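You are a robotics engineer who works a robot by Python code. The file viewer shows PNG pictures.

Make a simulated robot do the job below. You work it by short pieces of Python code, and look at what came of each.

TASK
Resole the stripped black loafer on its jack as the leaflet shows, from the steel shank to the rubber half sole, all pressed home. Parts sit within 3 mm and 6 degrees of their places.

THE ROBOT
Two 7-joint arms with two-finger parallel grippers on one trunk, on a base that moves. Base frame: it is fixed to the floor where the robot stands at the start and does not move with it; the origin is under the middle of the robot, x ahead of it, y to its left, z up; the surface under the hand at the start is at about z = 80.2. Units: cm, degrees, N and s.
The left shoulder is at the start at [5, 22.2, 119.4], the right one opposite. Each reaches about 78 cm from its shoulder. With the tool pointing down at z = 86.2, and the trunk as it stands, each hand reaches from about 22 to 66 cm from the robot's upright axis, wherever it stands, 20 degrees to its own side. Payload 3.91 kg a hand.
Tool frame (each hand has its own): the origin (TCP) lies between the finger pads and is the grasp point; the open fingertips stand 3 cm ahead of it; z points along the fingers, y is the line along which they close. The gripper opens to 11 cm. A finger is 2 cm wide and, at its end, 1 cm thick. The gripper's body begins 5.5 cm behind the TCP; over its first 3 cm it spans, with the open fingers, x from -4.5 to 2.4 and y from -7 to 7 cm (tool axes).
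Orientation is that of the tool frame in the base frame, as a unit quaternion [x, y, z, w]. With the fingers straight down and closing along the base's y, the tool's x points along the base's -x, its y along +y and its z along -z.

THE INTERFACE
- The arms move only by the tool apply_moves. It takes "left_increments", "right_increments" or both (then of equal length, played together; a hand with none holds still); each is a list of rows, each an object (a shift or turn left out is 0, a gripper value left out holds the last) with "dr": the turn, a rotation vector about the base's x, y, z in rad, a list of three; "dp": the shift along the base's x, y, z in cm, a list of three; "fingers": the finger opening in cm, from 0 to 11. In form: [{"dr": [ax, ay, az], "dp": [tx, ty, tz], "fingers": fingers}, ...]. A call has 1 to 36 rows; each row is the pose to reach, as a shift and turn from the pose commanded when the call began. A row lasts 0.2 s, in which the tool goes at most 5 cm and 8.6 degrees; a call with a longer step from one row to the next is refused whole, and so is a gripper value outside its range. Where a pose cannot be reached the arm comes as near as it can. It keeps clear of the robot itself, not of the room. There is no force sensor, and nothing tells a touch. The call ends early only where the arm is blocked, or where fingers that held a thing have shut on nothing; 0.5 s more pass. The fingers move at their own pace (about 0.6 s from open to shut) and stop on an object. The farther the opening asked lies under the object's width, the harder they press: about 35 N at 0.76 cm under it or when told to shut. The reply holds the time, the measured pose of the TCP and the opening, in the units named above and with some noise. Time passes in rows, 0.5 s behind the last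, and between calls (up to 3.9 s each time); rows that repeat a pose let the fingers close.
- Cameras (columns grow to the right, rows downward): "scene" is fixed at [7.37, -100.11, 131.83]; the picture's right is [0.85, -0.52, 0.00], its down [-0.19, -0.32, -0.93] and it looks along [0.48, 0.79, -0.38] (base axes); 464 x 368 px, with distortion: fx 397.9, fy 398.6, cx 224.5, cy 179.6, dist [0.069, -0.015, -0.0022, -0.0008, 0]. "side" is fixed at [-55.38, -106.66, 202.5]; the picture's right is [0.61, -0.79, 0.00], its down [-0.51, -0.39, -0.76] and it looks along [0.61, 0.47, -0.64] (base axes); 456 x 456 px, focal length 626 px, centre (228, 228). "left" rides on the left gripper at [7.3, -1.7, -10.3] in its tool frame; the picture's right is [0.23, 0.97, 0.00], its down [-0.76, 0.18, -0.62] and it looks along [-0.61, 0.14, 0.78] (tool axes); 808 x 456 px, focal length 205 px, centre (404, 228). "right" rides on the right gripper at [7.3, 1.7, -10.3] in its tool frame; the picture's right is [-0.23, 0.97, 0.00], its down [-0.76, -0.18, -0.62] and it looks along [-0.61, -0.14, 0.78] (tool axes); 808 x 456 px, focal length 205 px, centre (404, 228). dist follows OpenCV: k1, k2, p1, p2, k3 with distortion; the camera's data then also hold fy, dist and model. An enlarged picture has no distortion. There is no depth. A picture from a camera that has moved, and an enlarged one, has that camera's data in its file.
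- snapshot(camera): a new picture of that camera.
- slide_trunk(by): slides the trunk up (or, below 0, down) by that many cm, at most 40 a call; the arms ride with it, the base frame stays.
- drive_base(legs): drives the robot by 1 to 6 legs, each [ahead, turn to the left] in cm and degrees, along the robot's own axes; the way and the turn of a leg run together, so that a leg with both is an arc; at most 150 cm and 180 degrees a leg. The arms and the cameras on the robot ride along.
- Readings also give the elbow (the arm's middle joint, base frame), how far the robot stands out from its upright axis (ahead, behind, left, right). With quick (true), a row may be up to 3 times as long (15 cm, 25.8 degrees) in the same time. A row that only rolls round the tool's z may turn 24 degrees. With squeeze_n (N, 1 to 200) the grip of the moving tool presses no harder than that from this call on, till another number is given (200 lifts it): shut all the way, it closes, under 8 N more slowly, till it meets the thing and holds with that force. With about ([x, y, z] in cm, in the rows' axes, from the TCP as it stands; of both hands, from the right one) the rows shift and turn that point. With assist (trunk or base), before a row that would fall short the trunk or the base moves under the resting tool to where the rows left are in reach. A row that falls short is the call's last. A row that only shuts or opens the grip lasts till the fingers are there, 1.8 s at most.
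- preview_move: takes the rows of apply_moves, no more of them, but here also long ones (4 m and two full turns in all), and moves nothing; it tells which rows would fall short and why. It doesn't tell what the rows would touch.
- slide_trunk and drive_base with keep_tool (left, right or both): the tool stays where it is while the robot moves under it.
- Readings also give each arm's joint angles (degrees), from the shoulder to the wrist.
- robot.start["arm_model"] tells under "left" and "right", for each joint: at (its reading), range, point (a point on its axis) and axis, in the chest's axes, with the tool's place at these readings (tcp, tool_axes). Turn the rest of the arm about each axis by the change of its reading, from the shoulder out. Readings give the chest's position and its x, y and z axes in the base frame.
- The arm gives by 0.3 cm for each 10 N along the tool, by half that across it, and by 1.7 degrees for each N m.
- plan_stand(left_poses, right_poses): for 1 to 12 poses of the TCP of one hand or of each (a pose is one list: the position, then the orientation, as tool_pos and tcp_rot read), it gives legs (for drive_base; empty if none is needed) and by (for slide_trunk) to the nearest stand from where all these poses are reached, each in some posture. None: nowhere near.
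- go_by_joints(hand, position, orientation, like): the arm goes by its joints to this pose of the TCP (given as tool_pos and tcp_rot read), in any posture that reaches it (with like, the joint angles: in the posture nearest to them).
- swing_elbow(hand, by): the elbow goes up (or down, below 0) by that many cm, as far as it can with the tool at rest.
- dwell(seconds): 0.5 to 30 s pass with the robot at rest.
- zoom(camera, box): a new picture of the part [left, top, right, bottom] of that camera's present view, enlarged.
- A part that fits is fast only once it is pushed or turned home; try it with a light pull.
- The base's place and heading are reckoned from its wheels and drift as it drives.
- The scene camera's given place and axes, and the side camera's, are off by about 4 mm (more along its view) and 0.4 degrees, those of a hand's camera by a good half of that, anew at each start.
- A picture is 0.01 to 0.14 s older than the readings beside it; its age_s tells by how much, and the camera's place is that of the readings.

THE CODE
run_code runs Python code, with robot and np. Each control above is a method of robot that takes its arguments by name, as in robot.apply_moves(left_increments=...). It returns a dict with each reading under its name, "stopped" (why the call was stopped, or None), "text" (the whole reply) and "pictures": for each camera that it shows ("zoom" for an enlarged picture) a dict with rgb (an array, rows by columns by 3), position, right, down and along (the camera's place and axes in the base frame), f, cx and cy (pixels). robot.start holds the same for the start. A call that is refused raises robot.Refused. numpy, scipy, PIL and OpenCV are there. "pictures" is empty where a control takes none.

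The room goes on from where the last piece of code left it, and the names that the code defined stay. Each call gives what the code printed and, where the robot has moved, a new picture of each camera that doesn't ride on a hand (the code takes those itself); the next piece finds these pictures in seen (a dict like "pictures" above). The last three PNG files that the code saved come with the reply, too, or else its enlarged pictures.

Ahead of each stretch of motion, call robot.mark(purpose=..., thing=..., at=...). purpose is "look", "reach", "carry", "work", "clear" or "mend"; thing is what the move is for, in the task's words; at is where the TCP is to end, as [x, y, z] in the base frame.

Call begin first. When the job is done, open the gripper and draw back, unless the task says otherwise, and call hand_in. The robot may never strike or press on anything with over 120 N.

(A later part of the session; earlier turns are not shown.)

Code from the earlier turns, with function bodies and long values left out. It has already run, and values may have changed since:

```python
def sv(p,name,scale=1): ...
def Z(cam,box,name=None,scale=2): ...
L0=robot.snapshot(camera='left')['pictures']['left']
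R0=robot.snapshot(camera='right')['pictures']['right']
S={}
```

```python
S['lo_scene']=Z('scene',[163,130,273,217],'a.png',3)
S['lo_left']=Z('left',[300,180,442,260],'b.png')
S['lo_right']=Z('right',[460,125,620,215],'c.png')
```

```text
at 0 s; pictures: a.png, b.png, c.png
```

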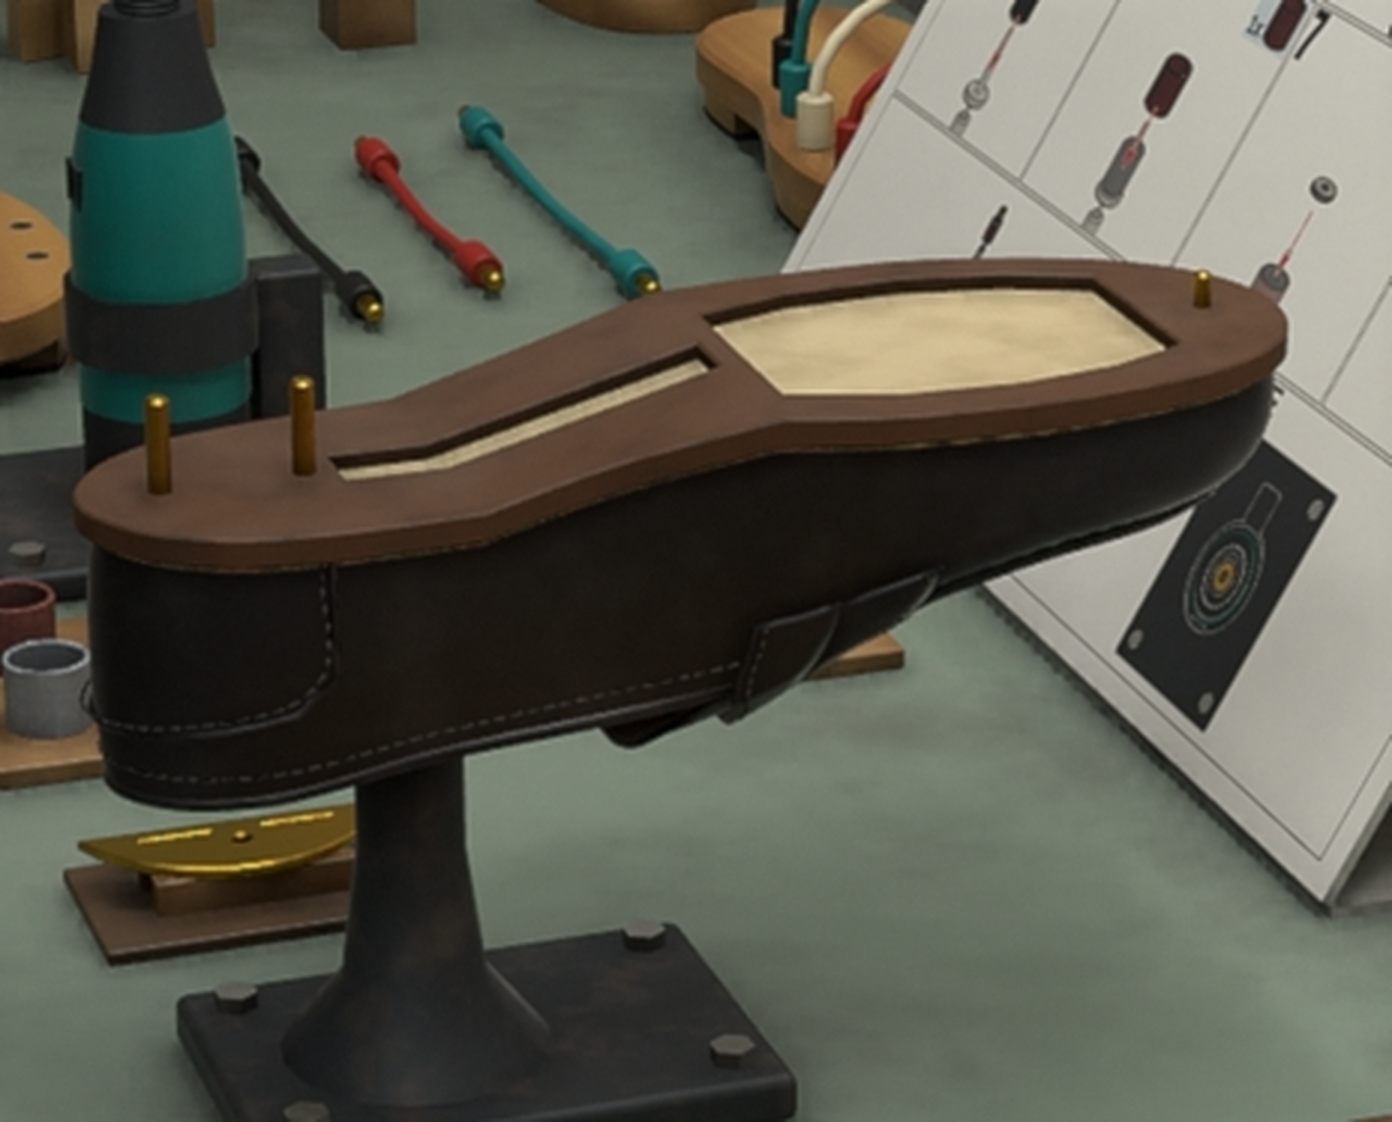

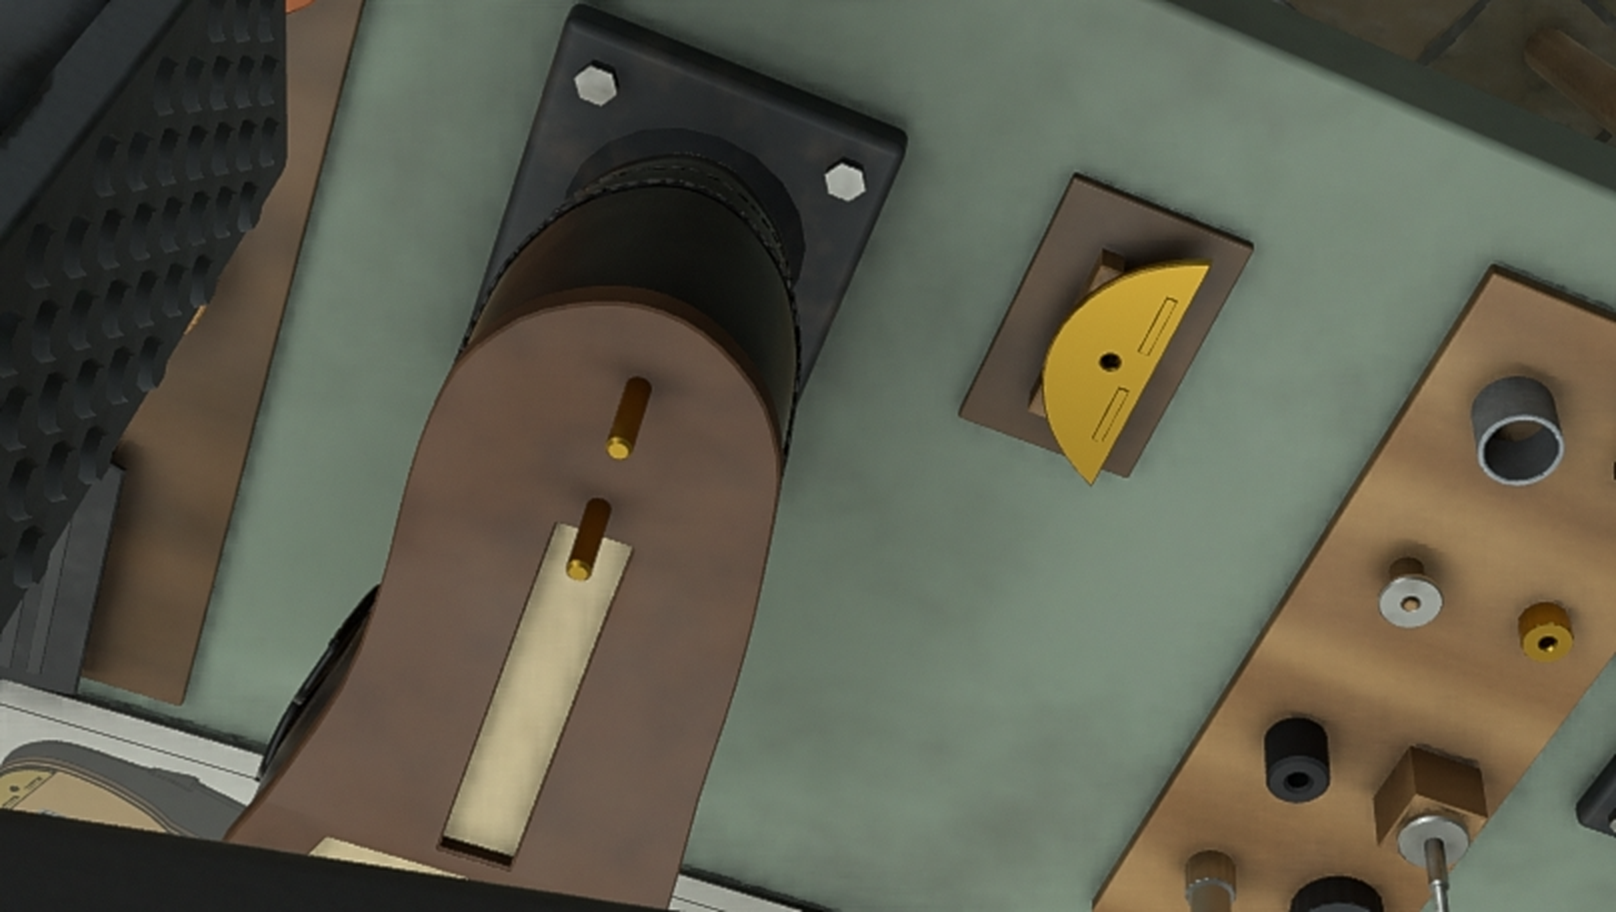

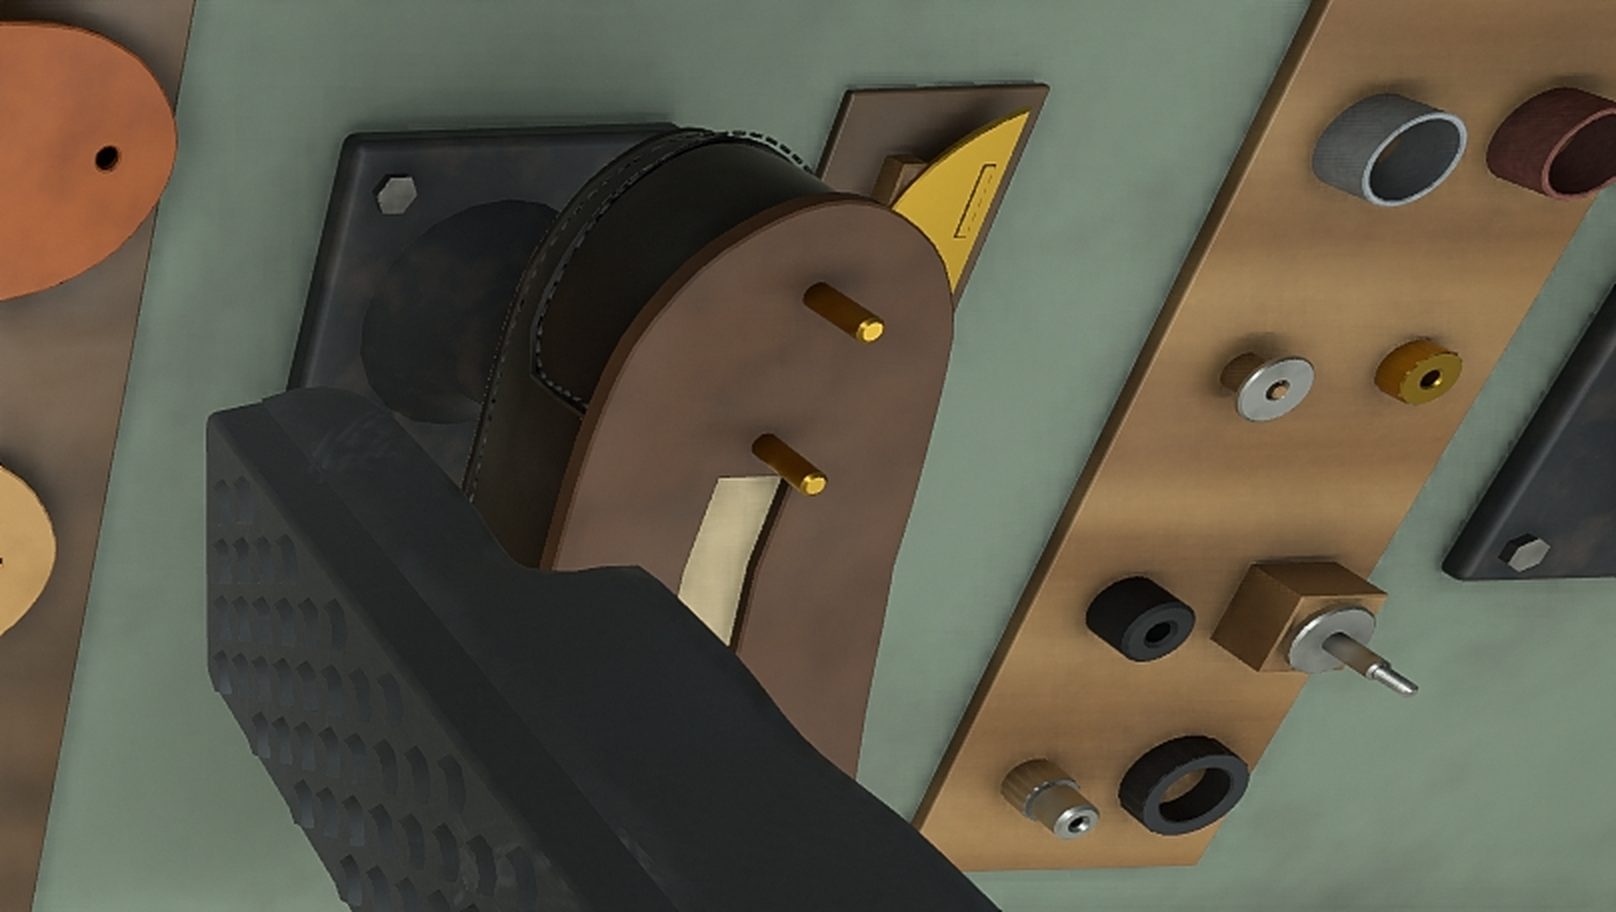

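```python
S['heel_scene']=Z('scene',[160,140,237,201],'a.png',3)
S['toe_scene']=Z('scene',[195,130,272,191],'b.png',3)
S['lo_side']=Z('side',[170,155,246,231],'c.png')
```

```text
at 0 s; pictures: a.png, b.png, c.png
```

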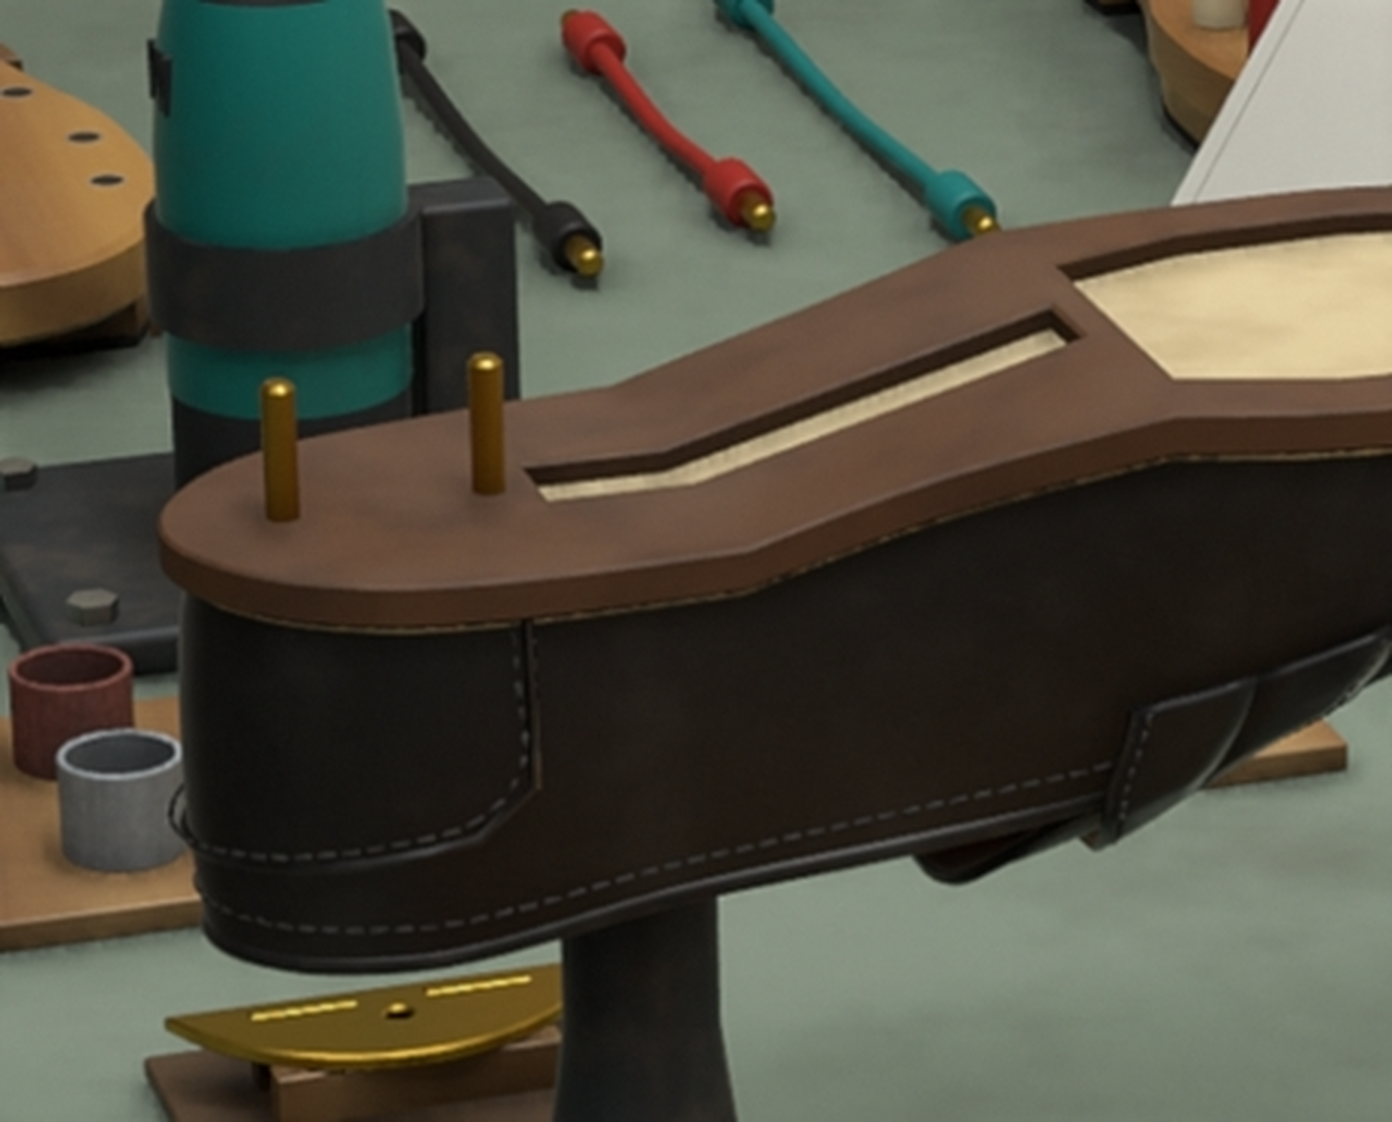

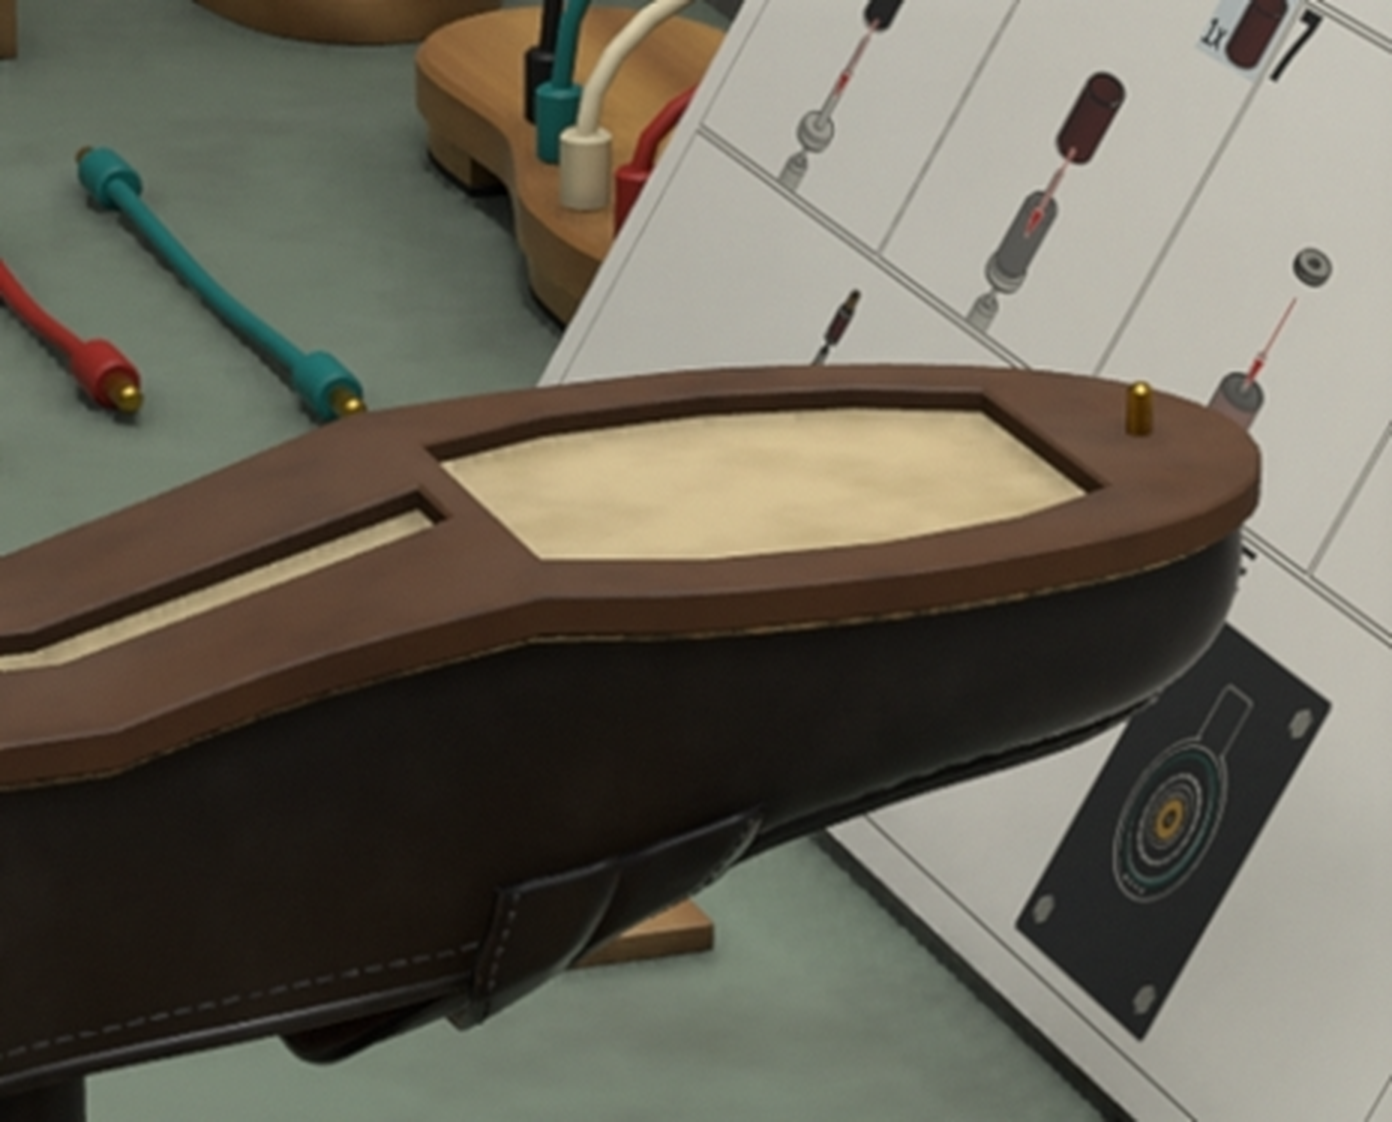

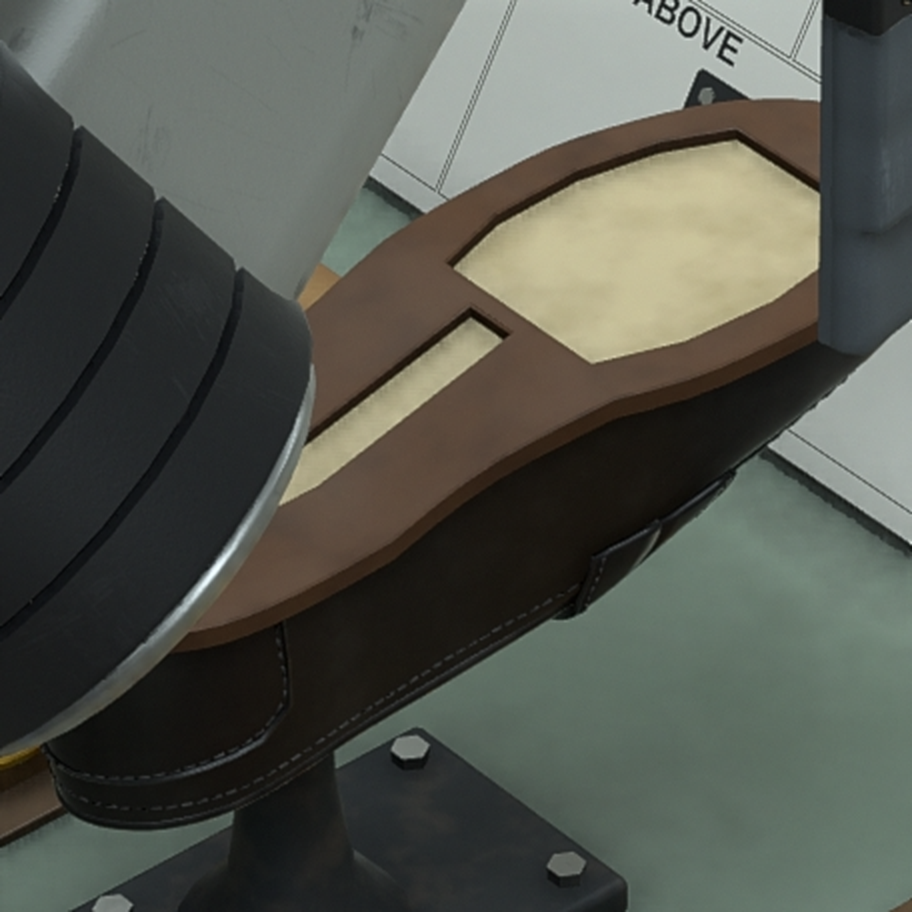

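```python
S['li_scene']=Z('scene',[168,220,245,281],'a.png',3)
S['li_side']=Z('side',[186,225,262,301],'b.png',2)
S['li_right']=Z('right',[395,112,530,188],'c.png')
```

```text
at 0 s; pictures: a.png, b.png, c.png
```

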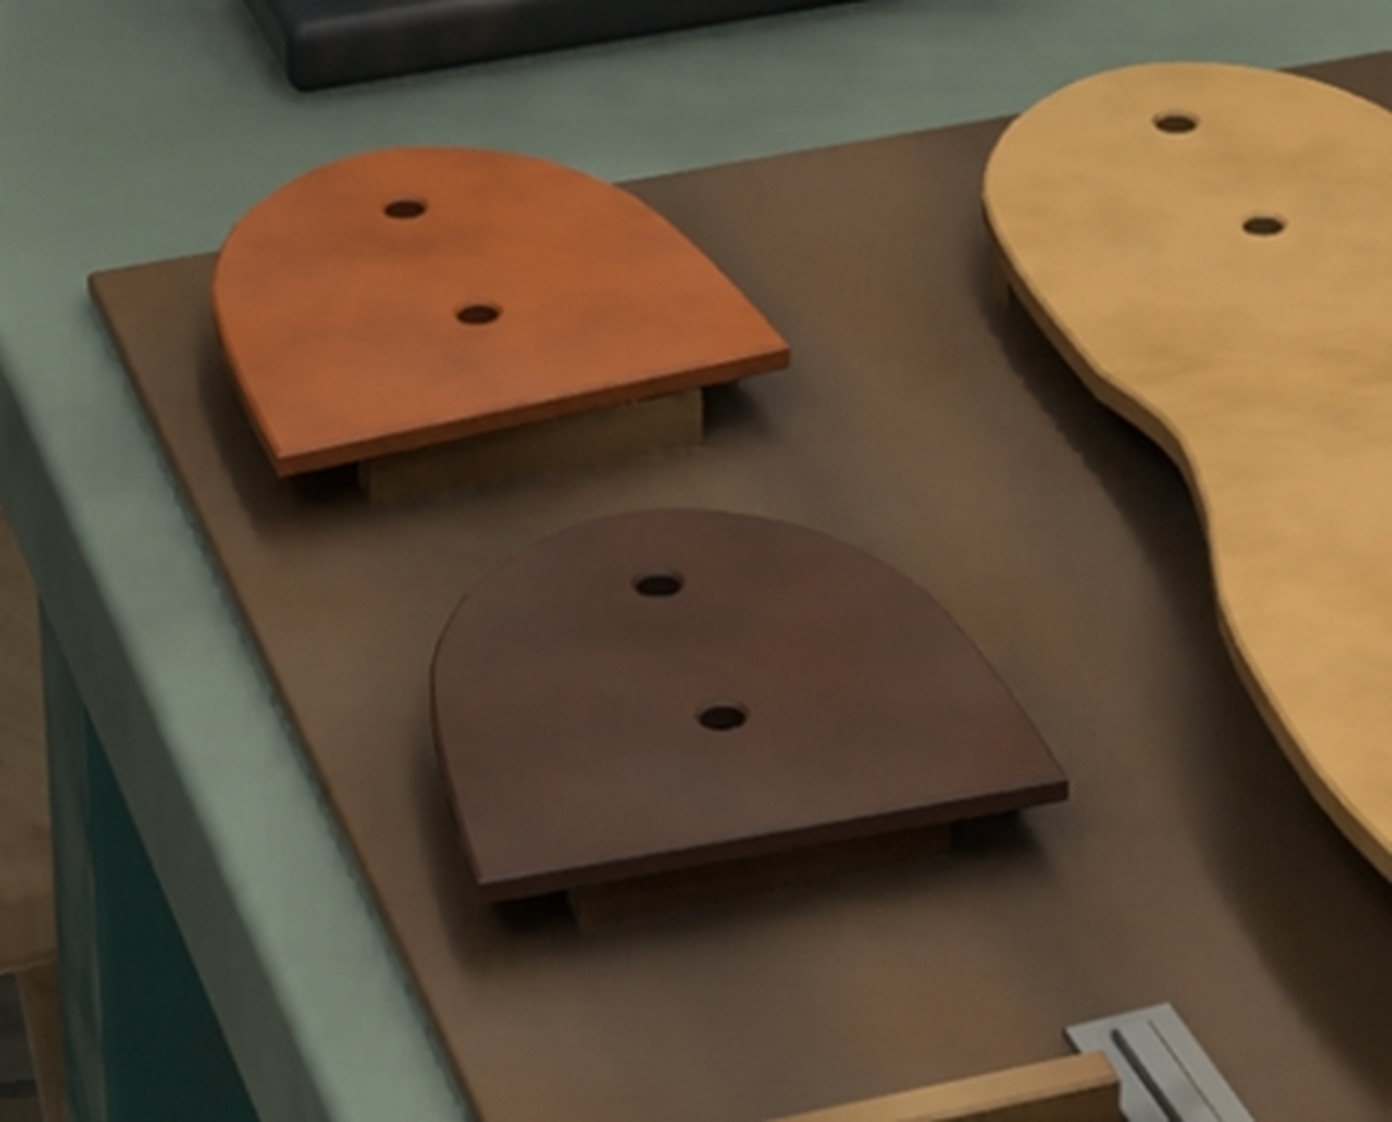

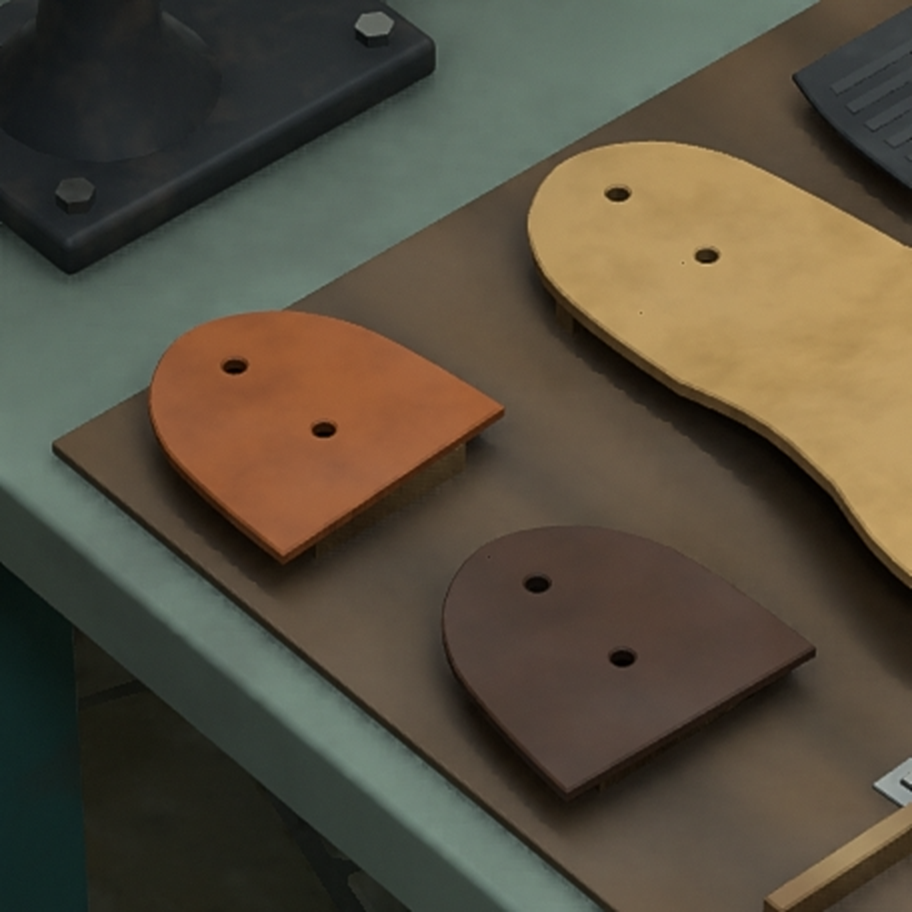

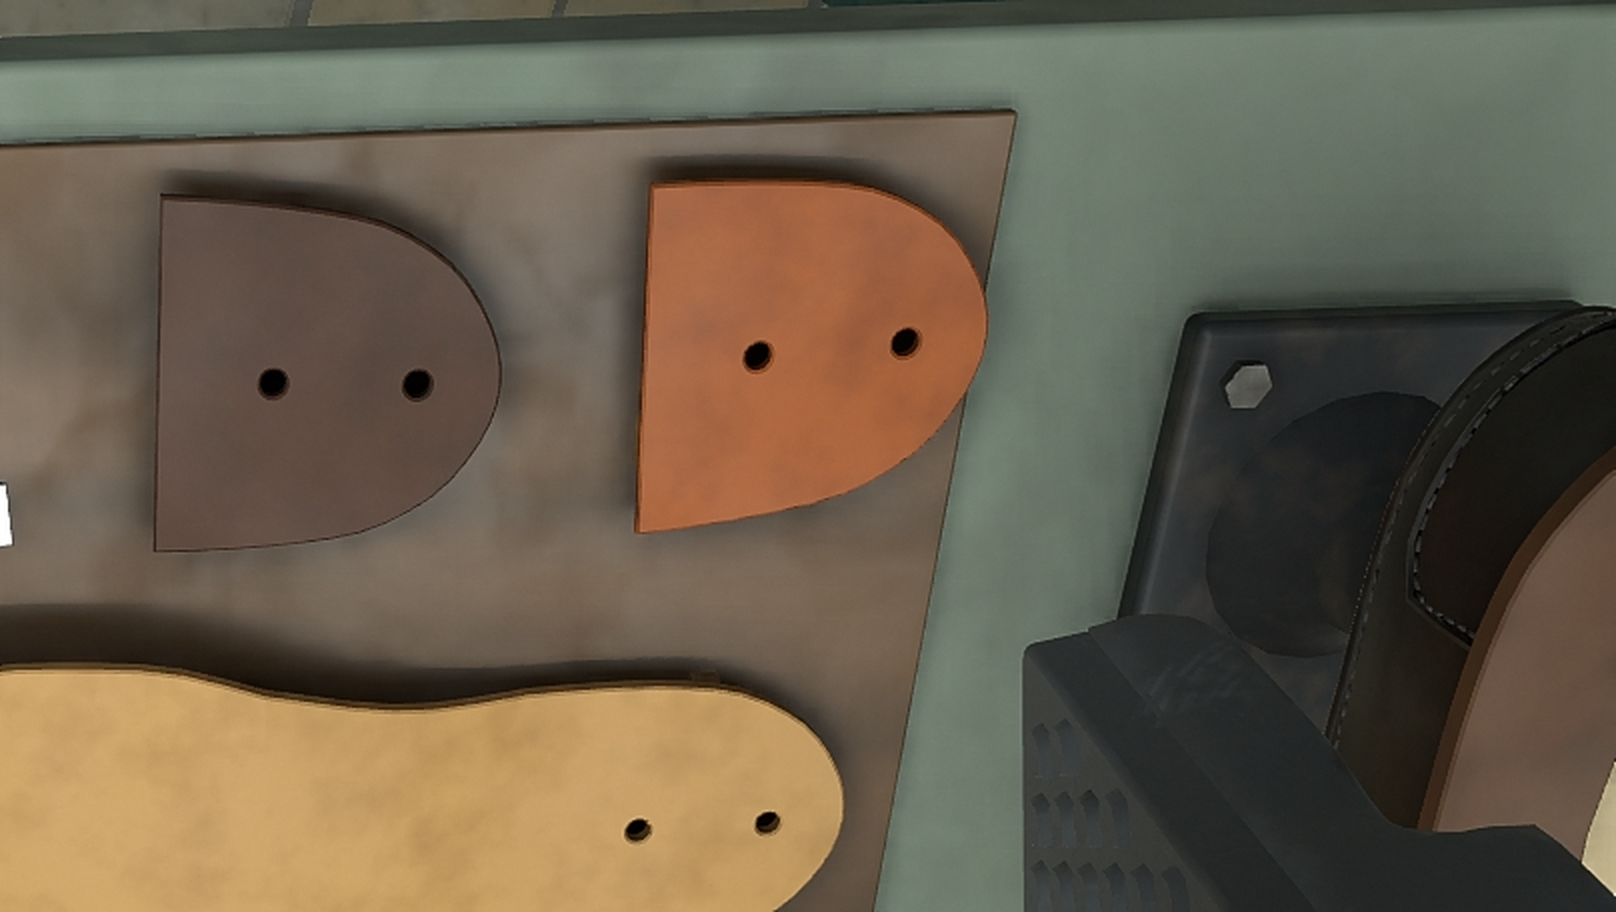

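```python
S['m1_left']=Z('left',[135,72,277,152],'a.png')
S['m2_left']=Z('left',[150,135,310,225],'b.png')
S['m3_left']=Z('left',[210,118,352,198],'c.png')
```

```text
at 0 s; pictures: a.png, b.png, c.png
```

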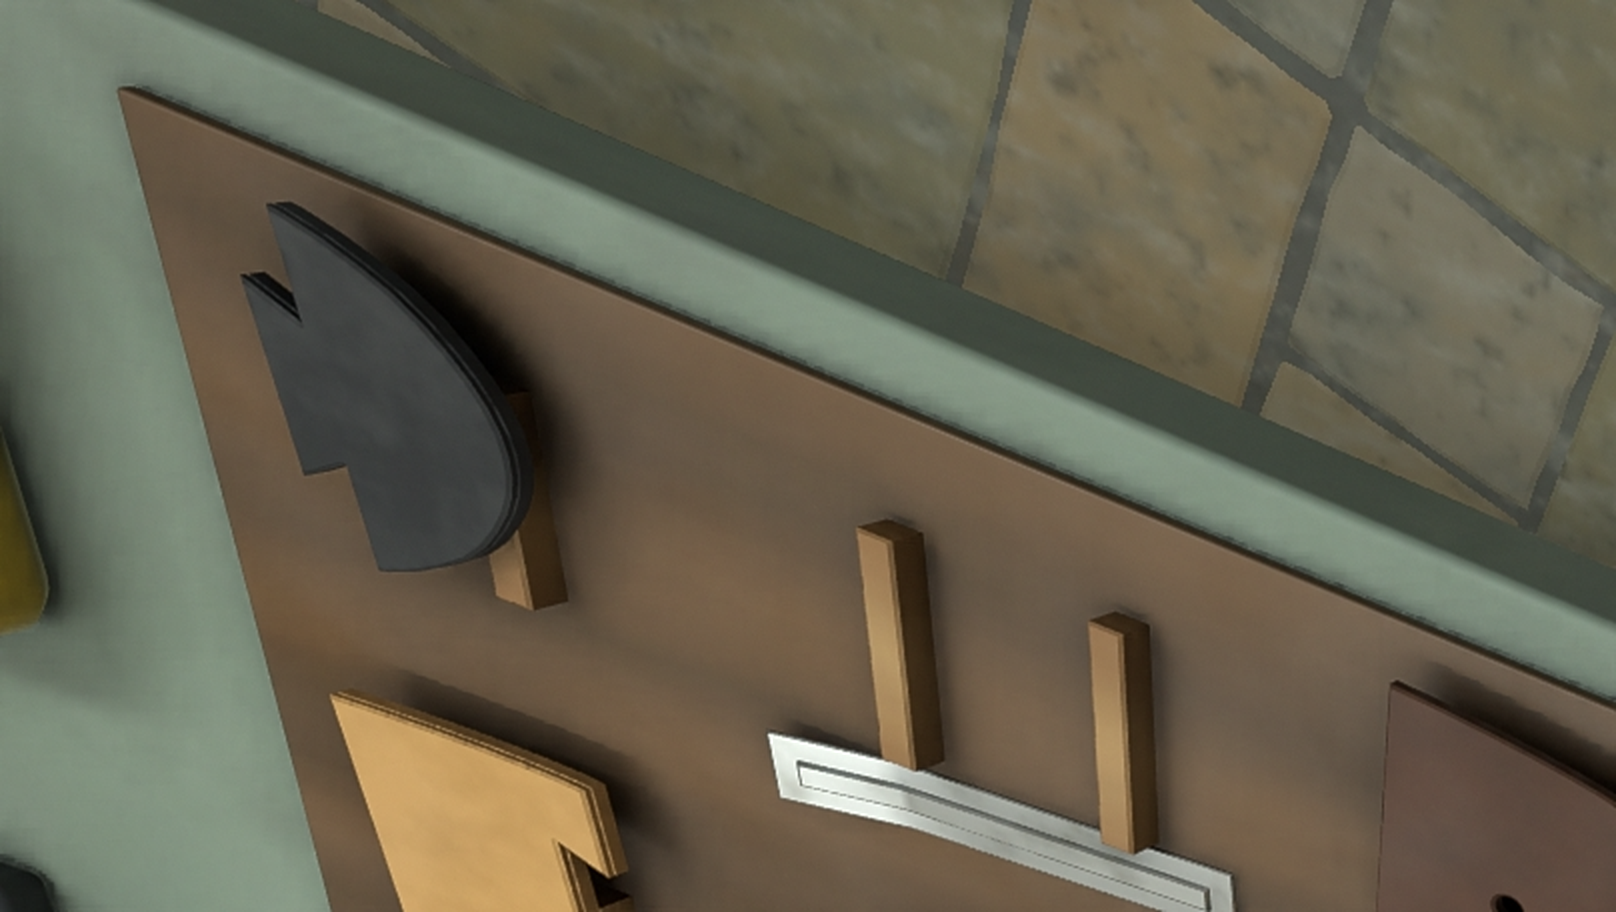

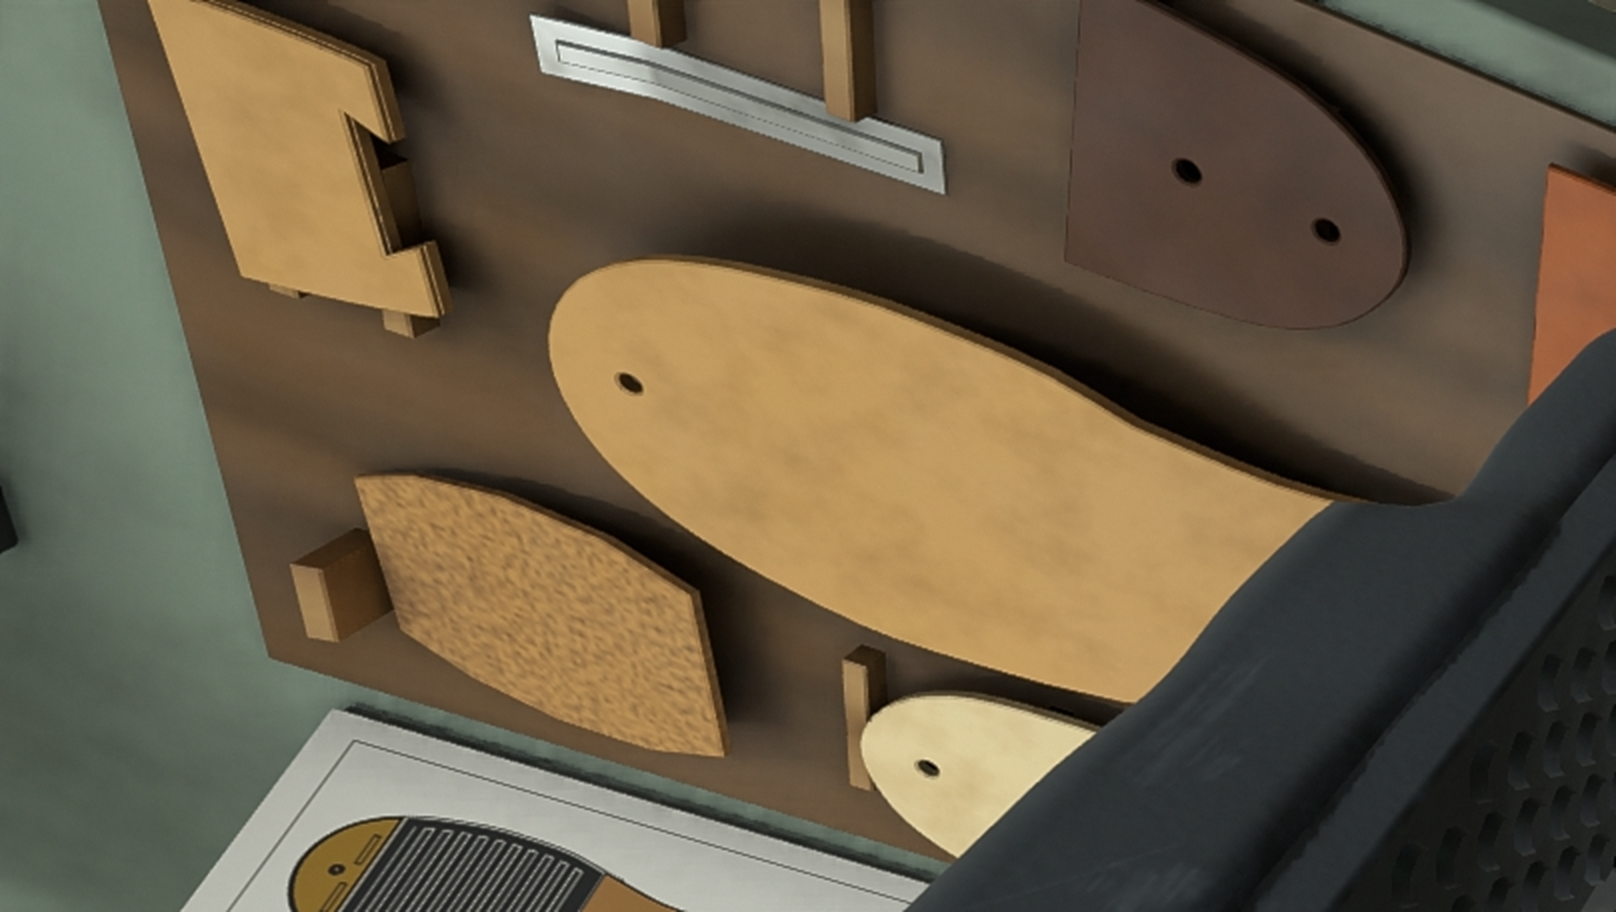

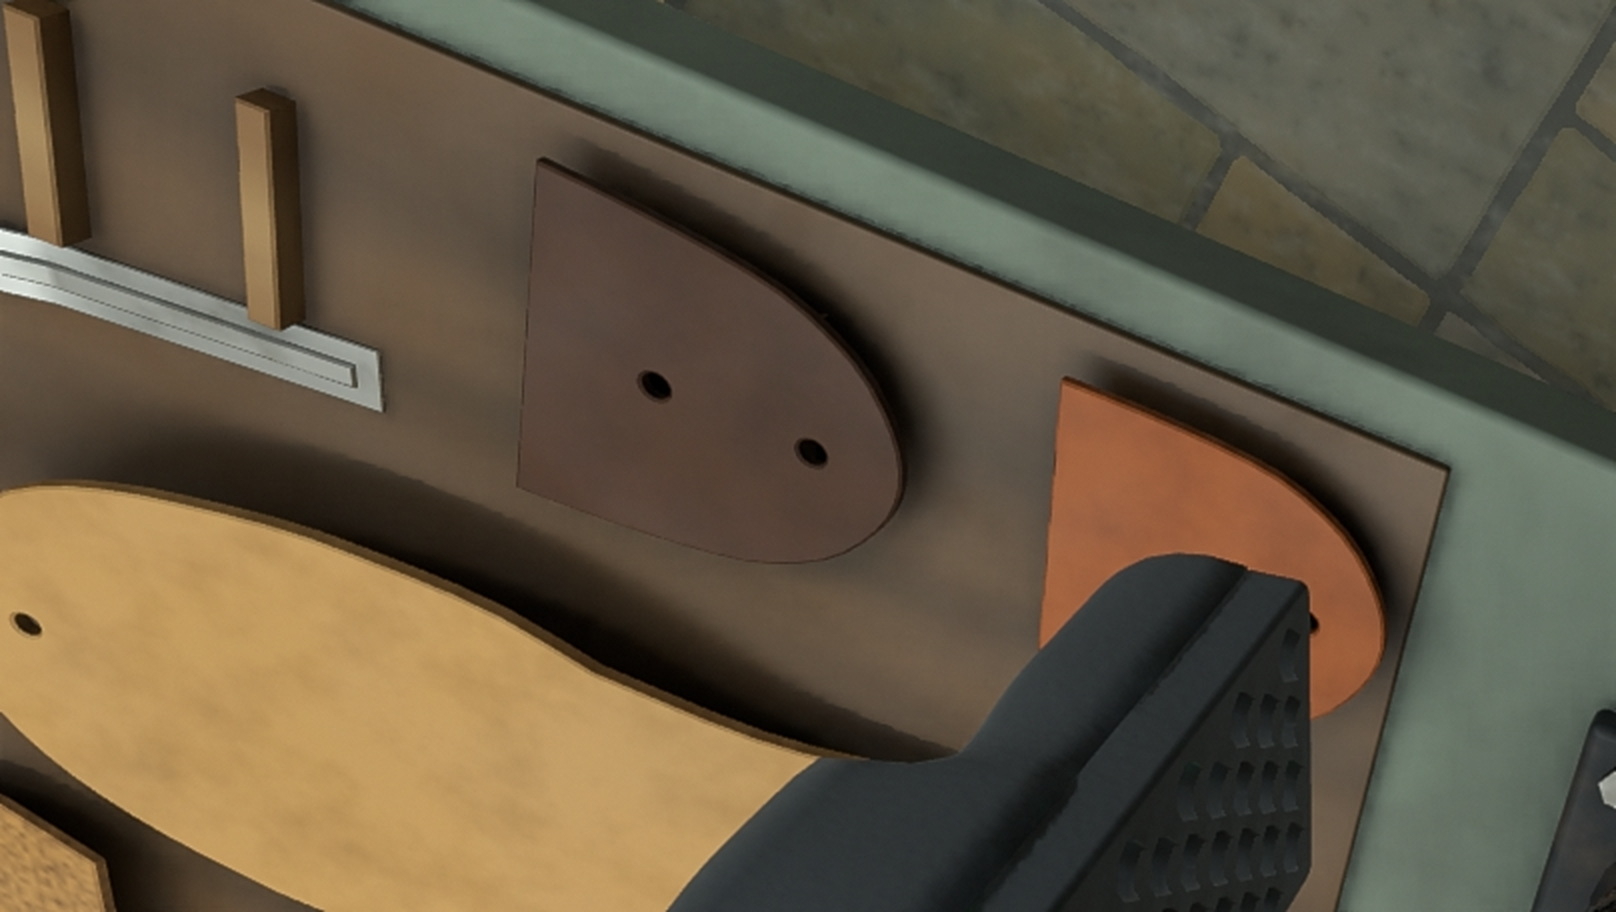

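```python
S['hs_scene']=Z('scene',[245,205,322,266],'a.png',3)
S['hs_side']=Z('side',[243,200,319,276],'b.png',2)
S['tp_scene']=Z('scene',[212,280,312,359],'c.png',3)
```

```text
at 0 s; pictures: a.png, b.png, c.png
```

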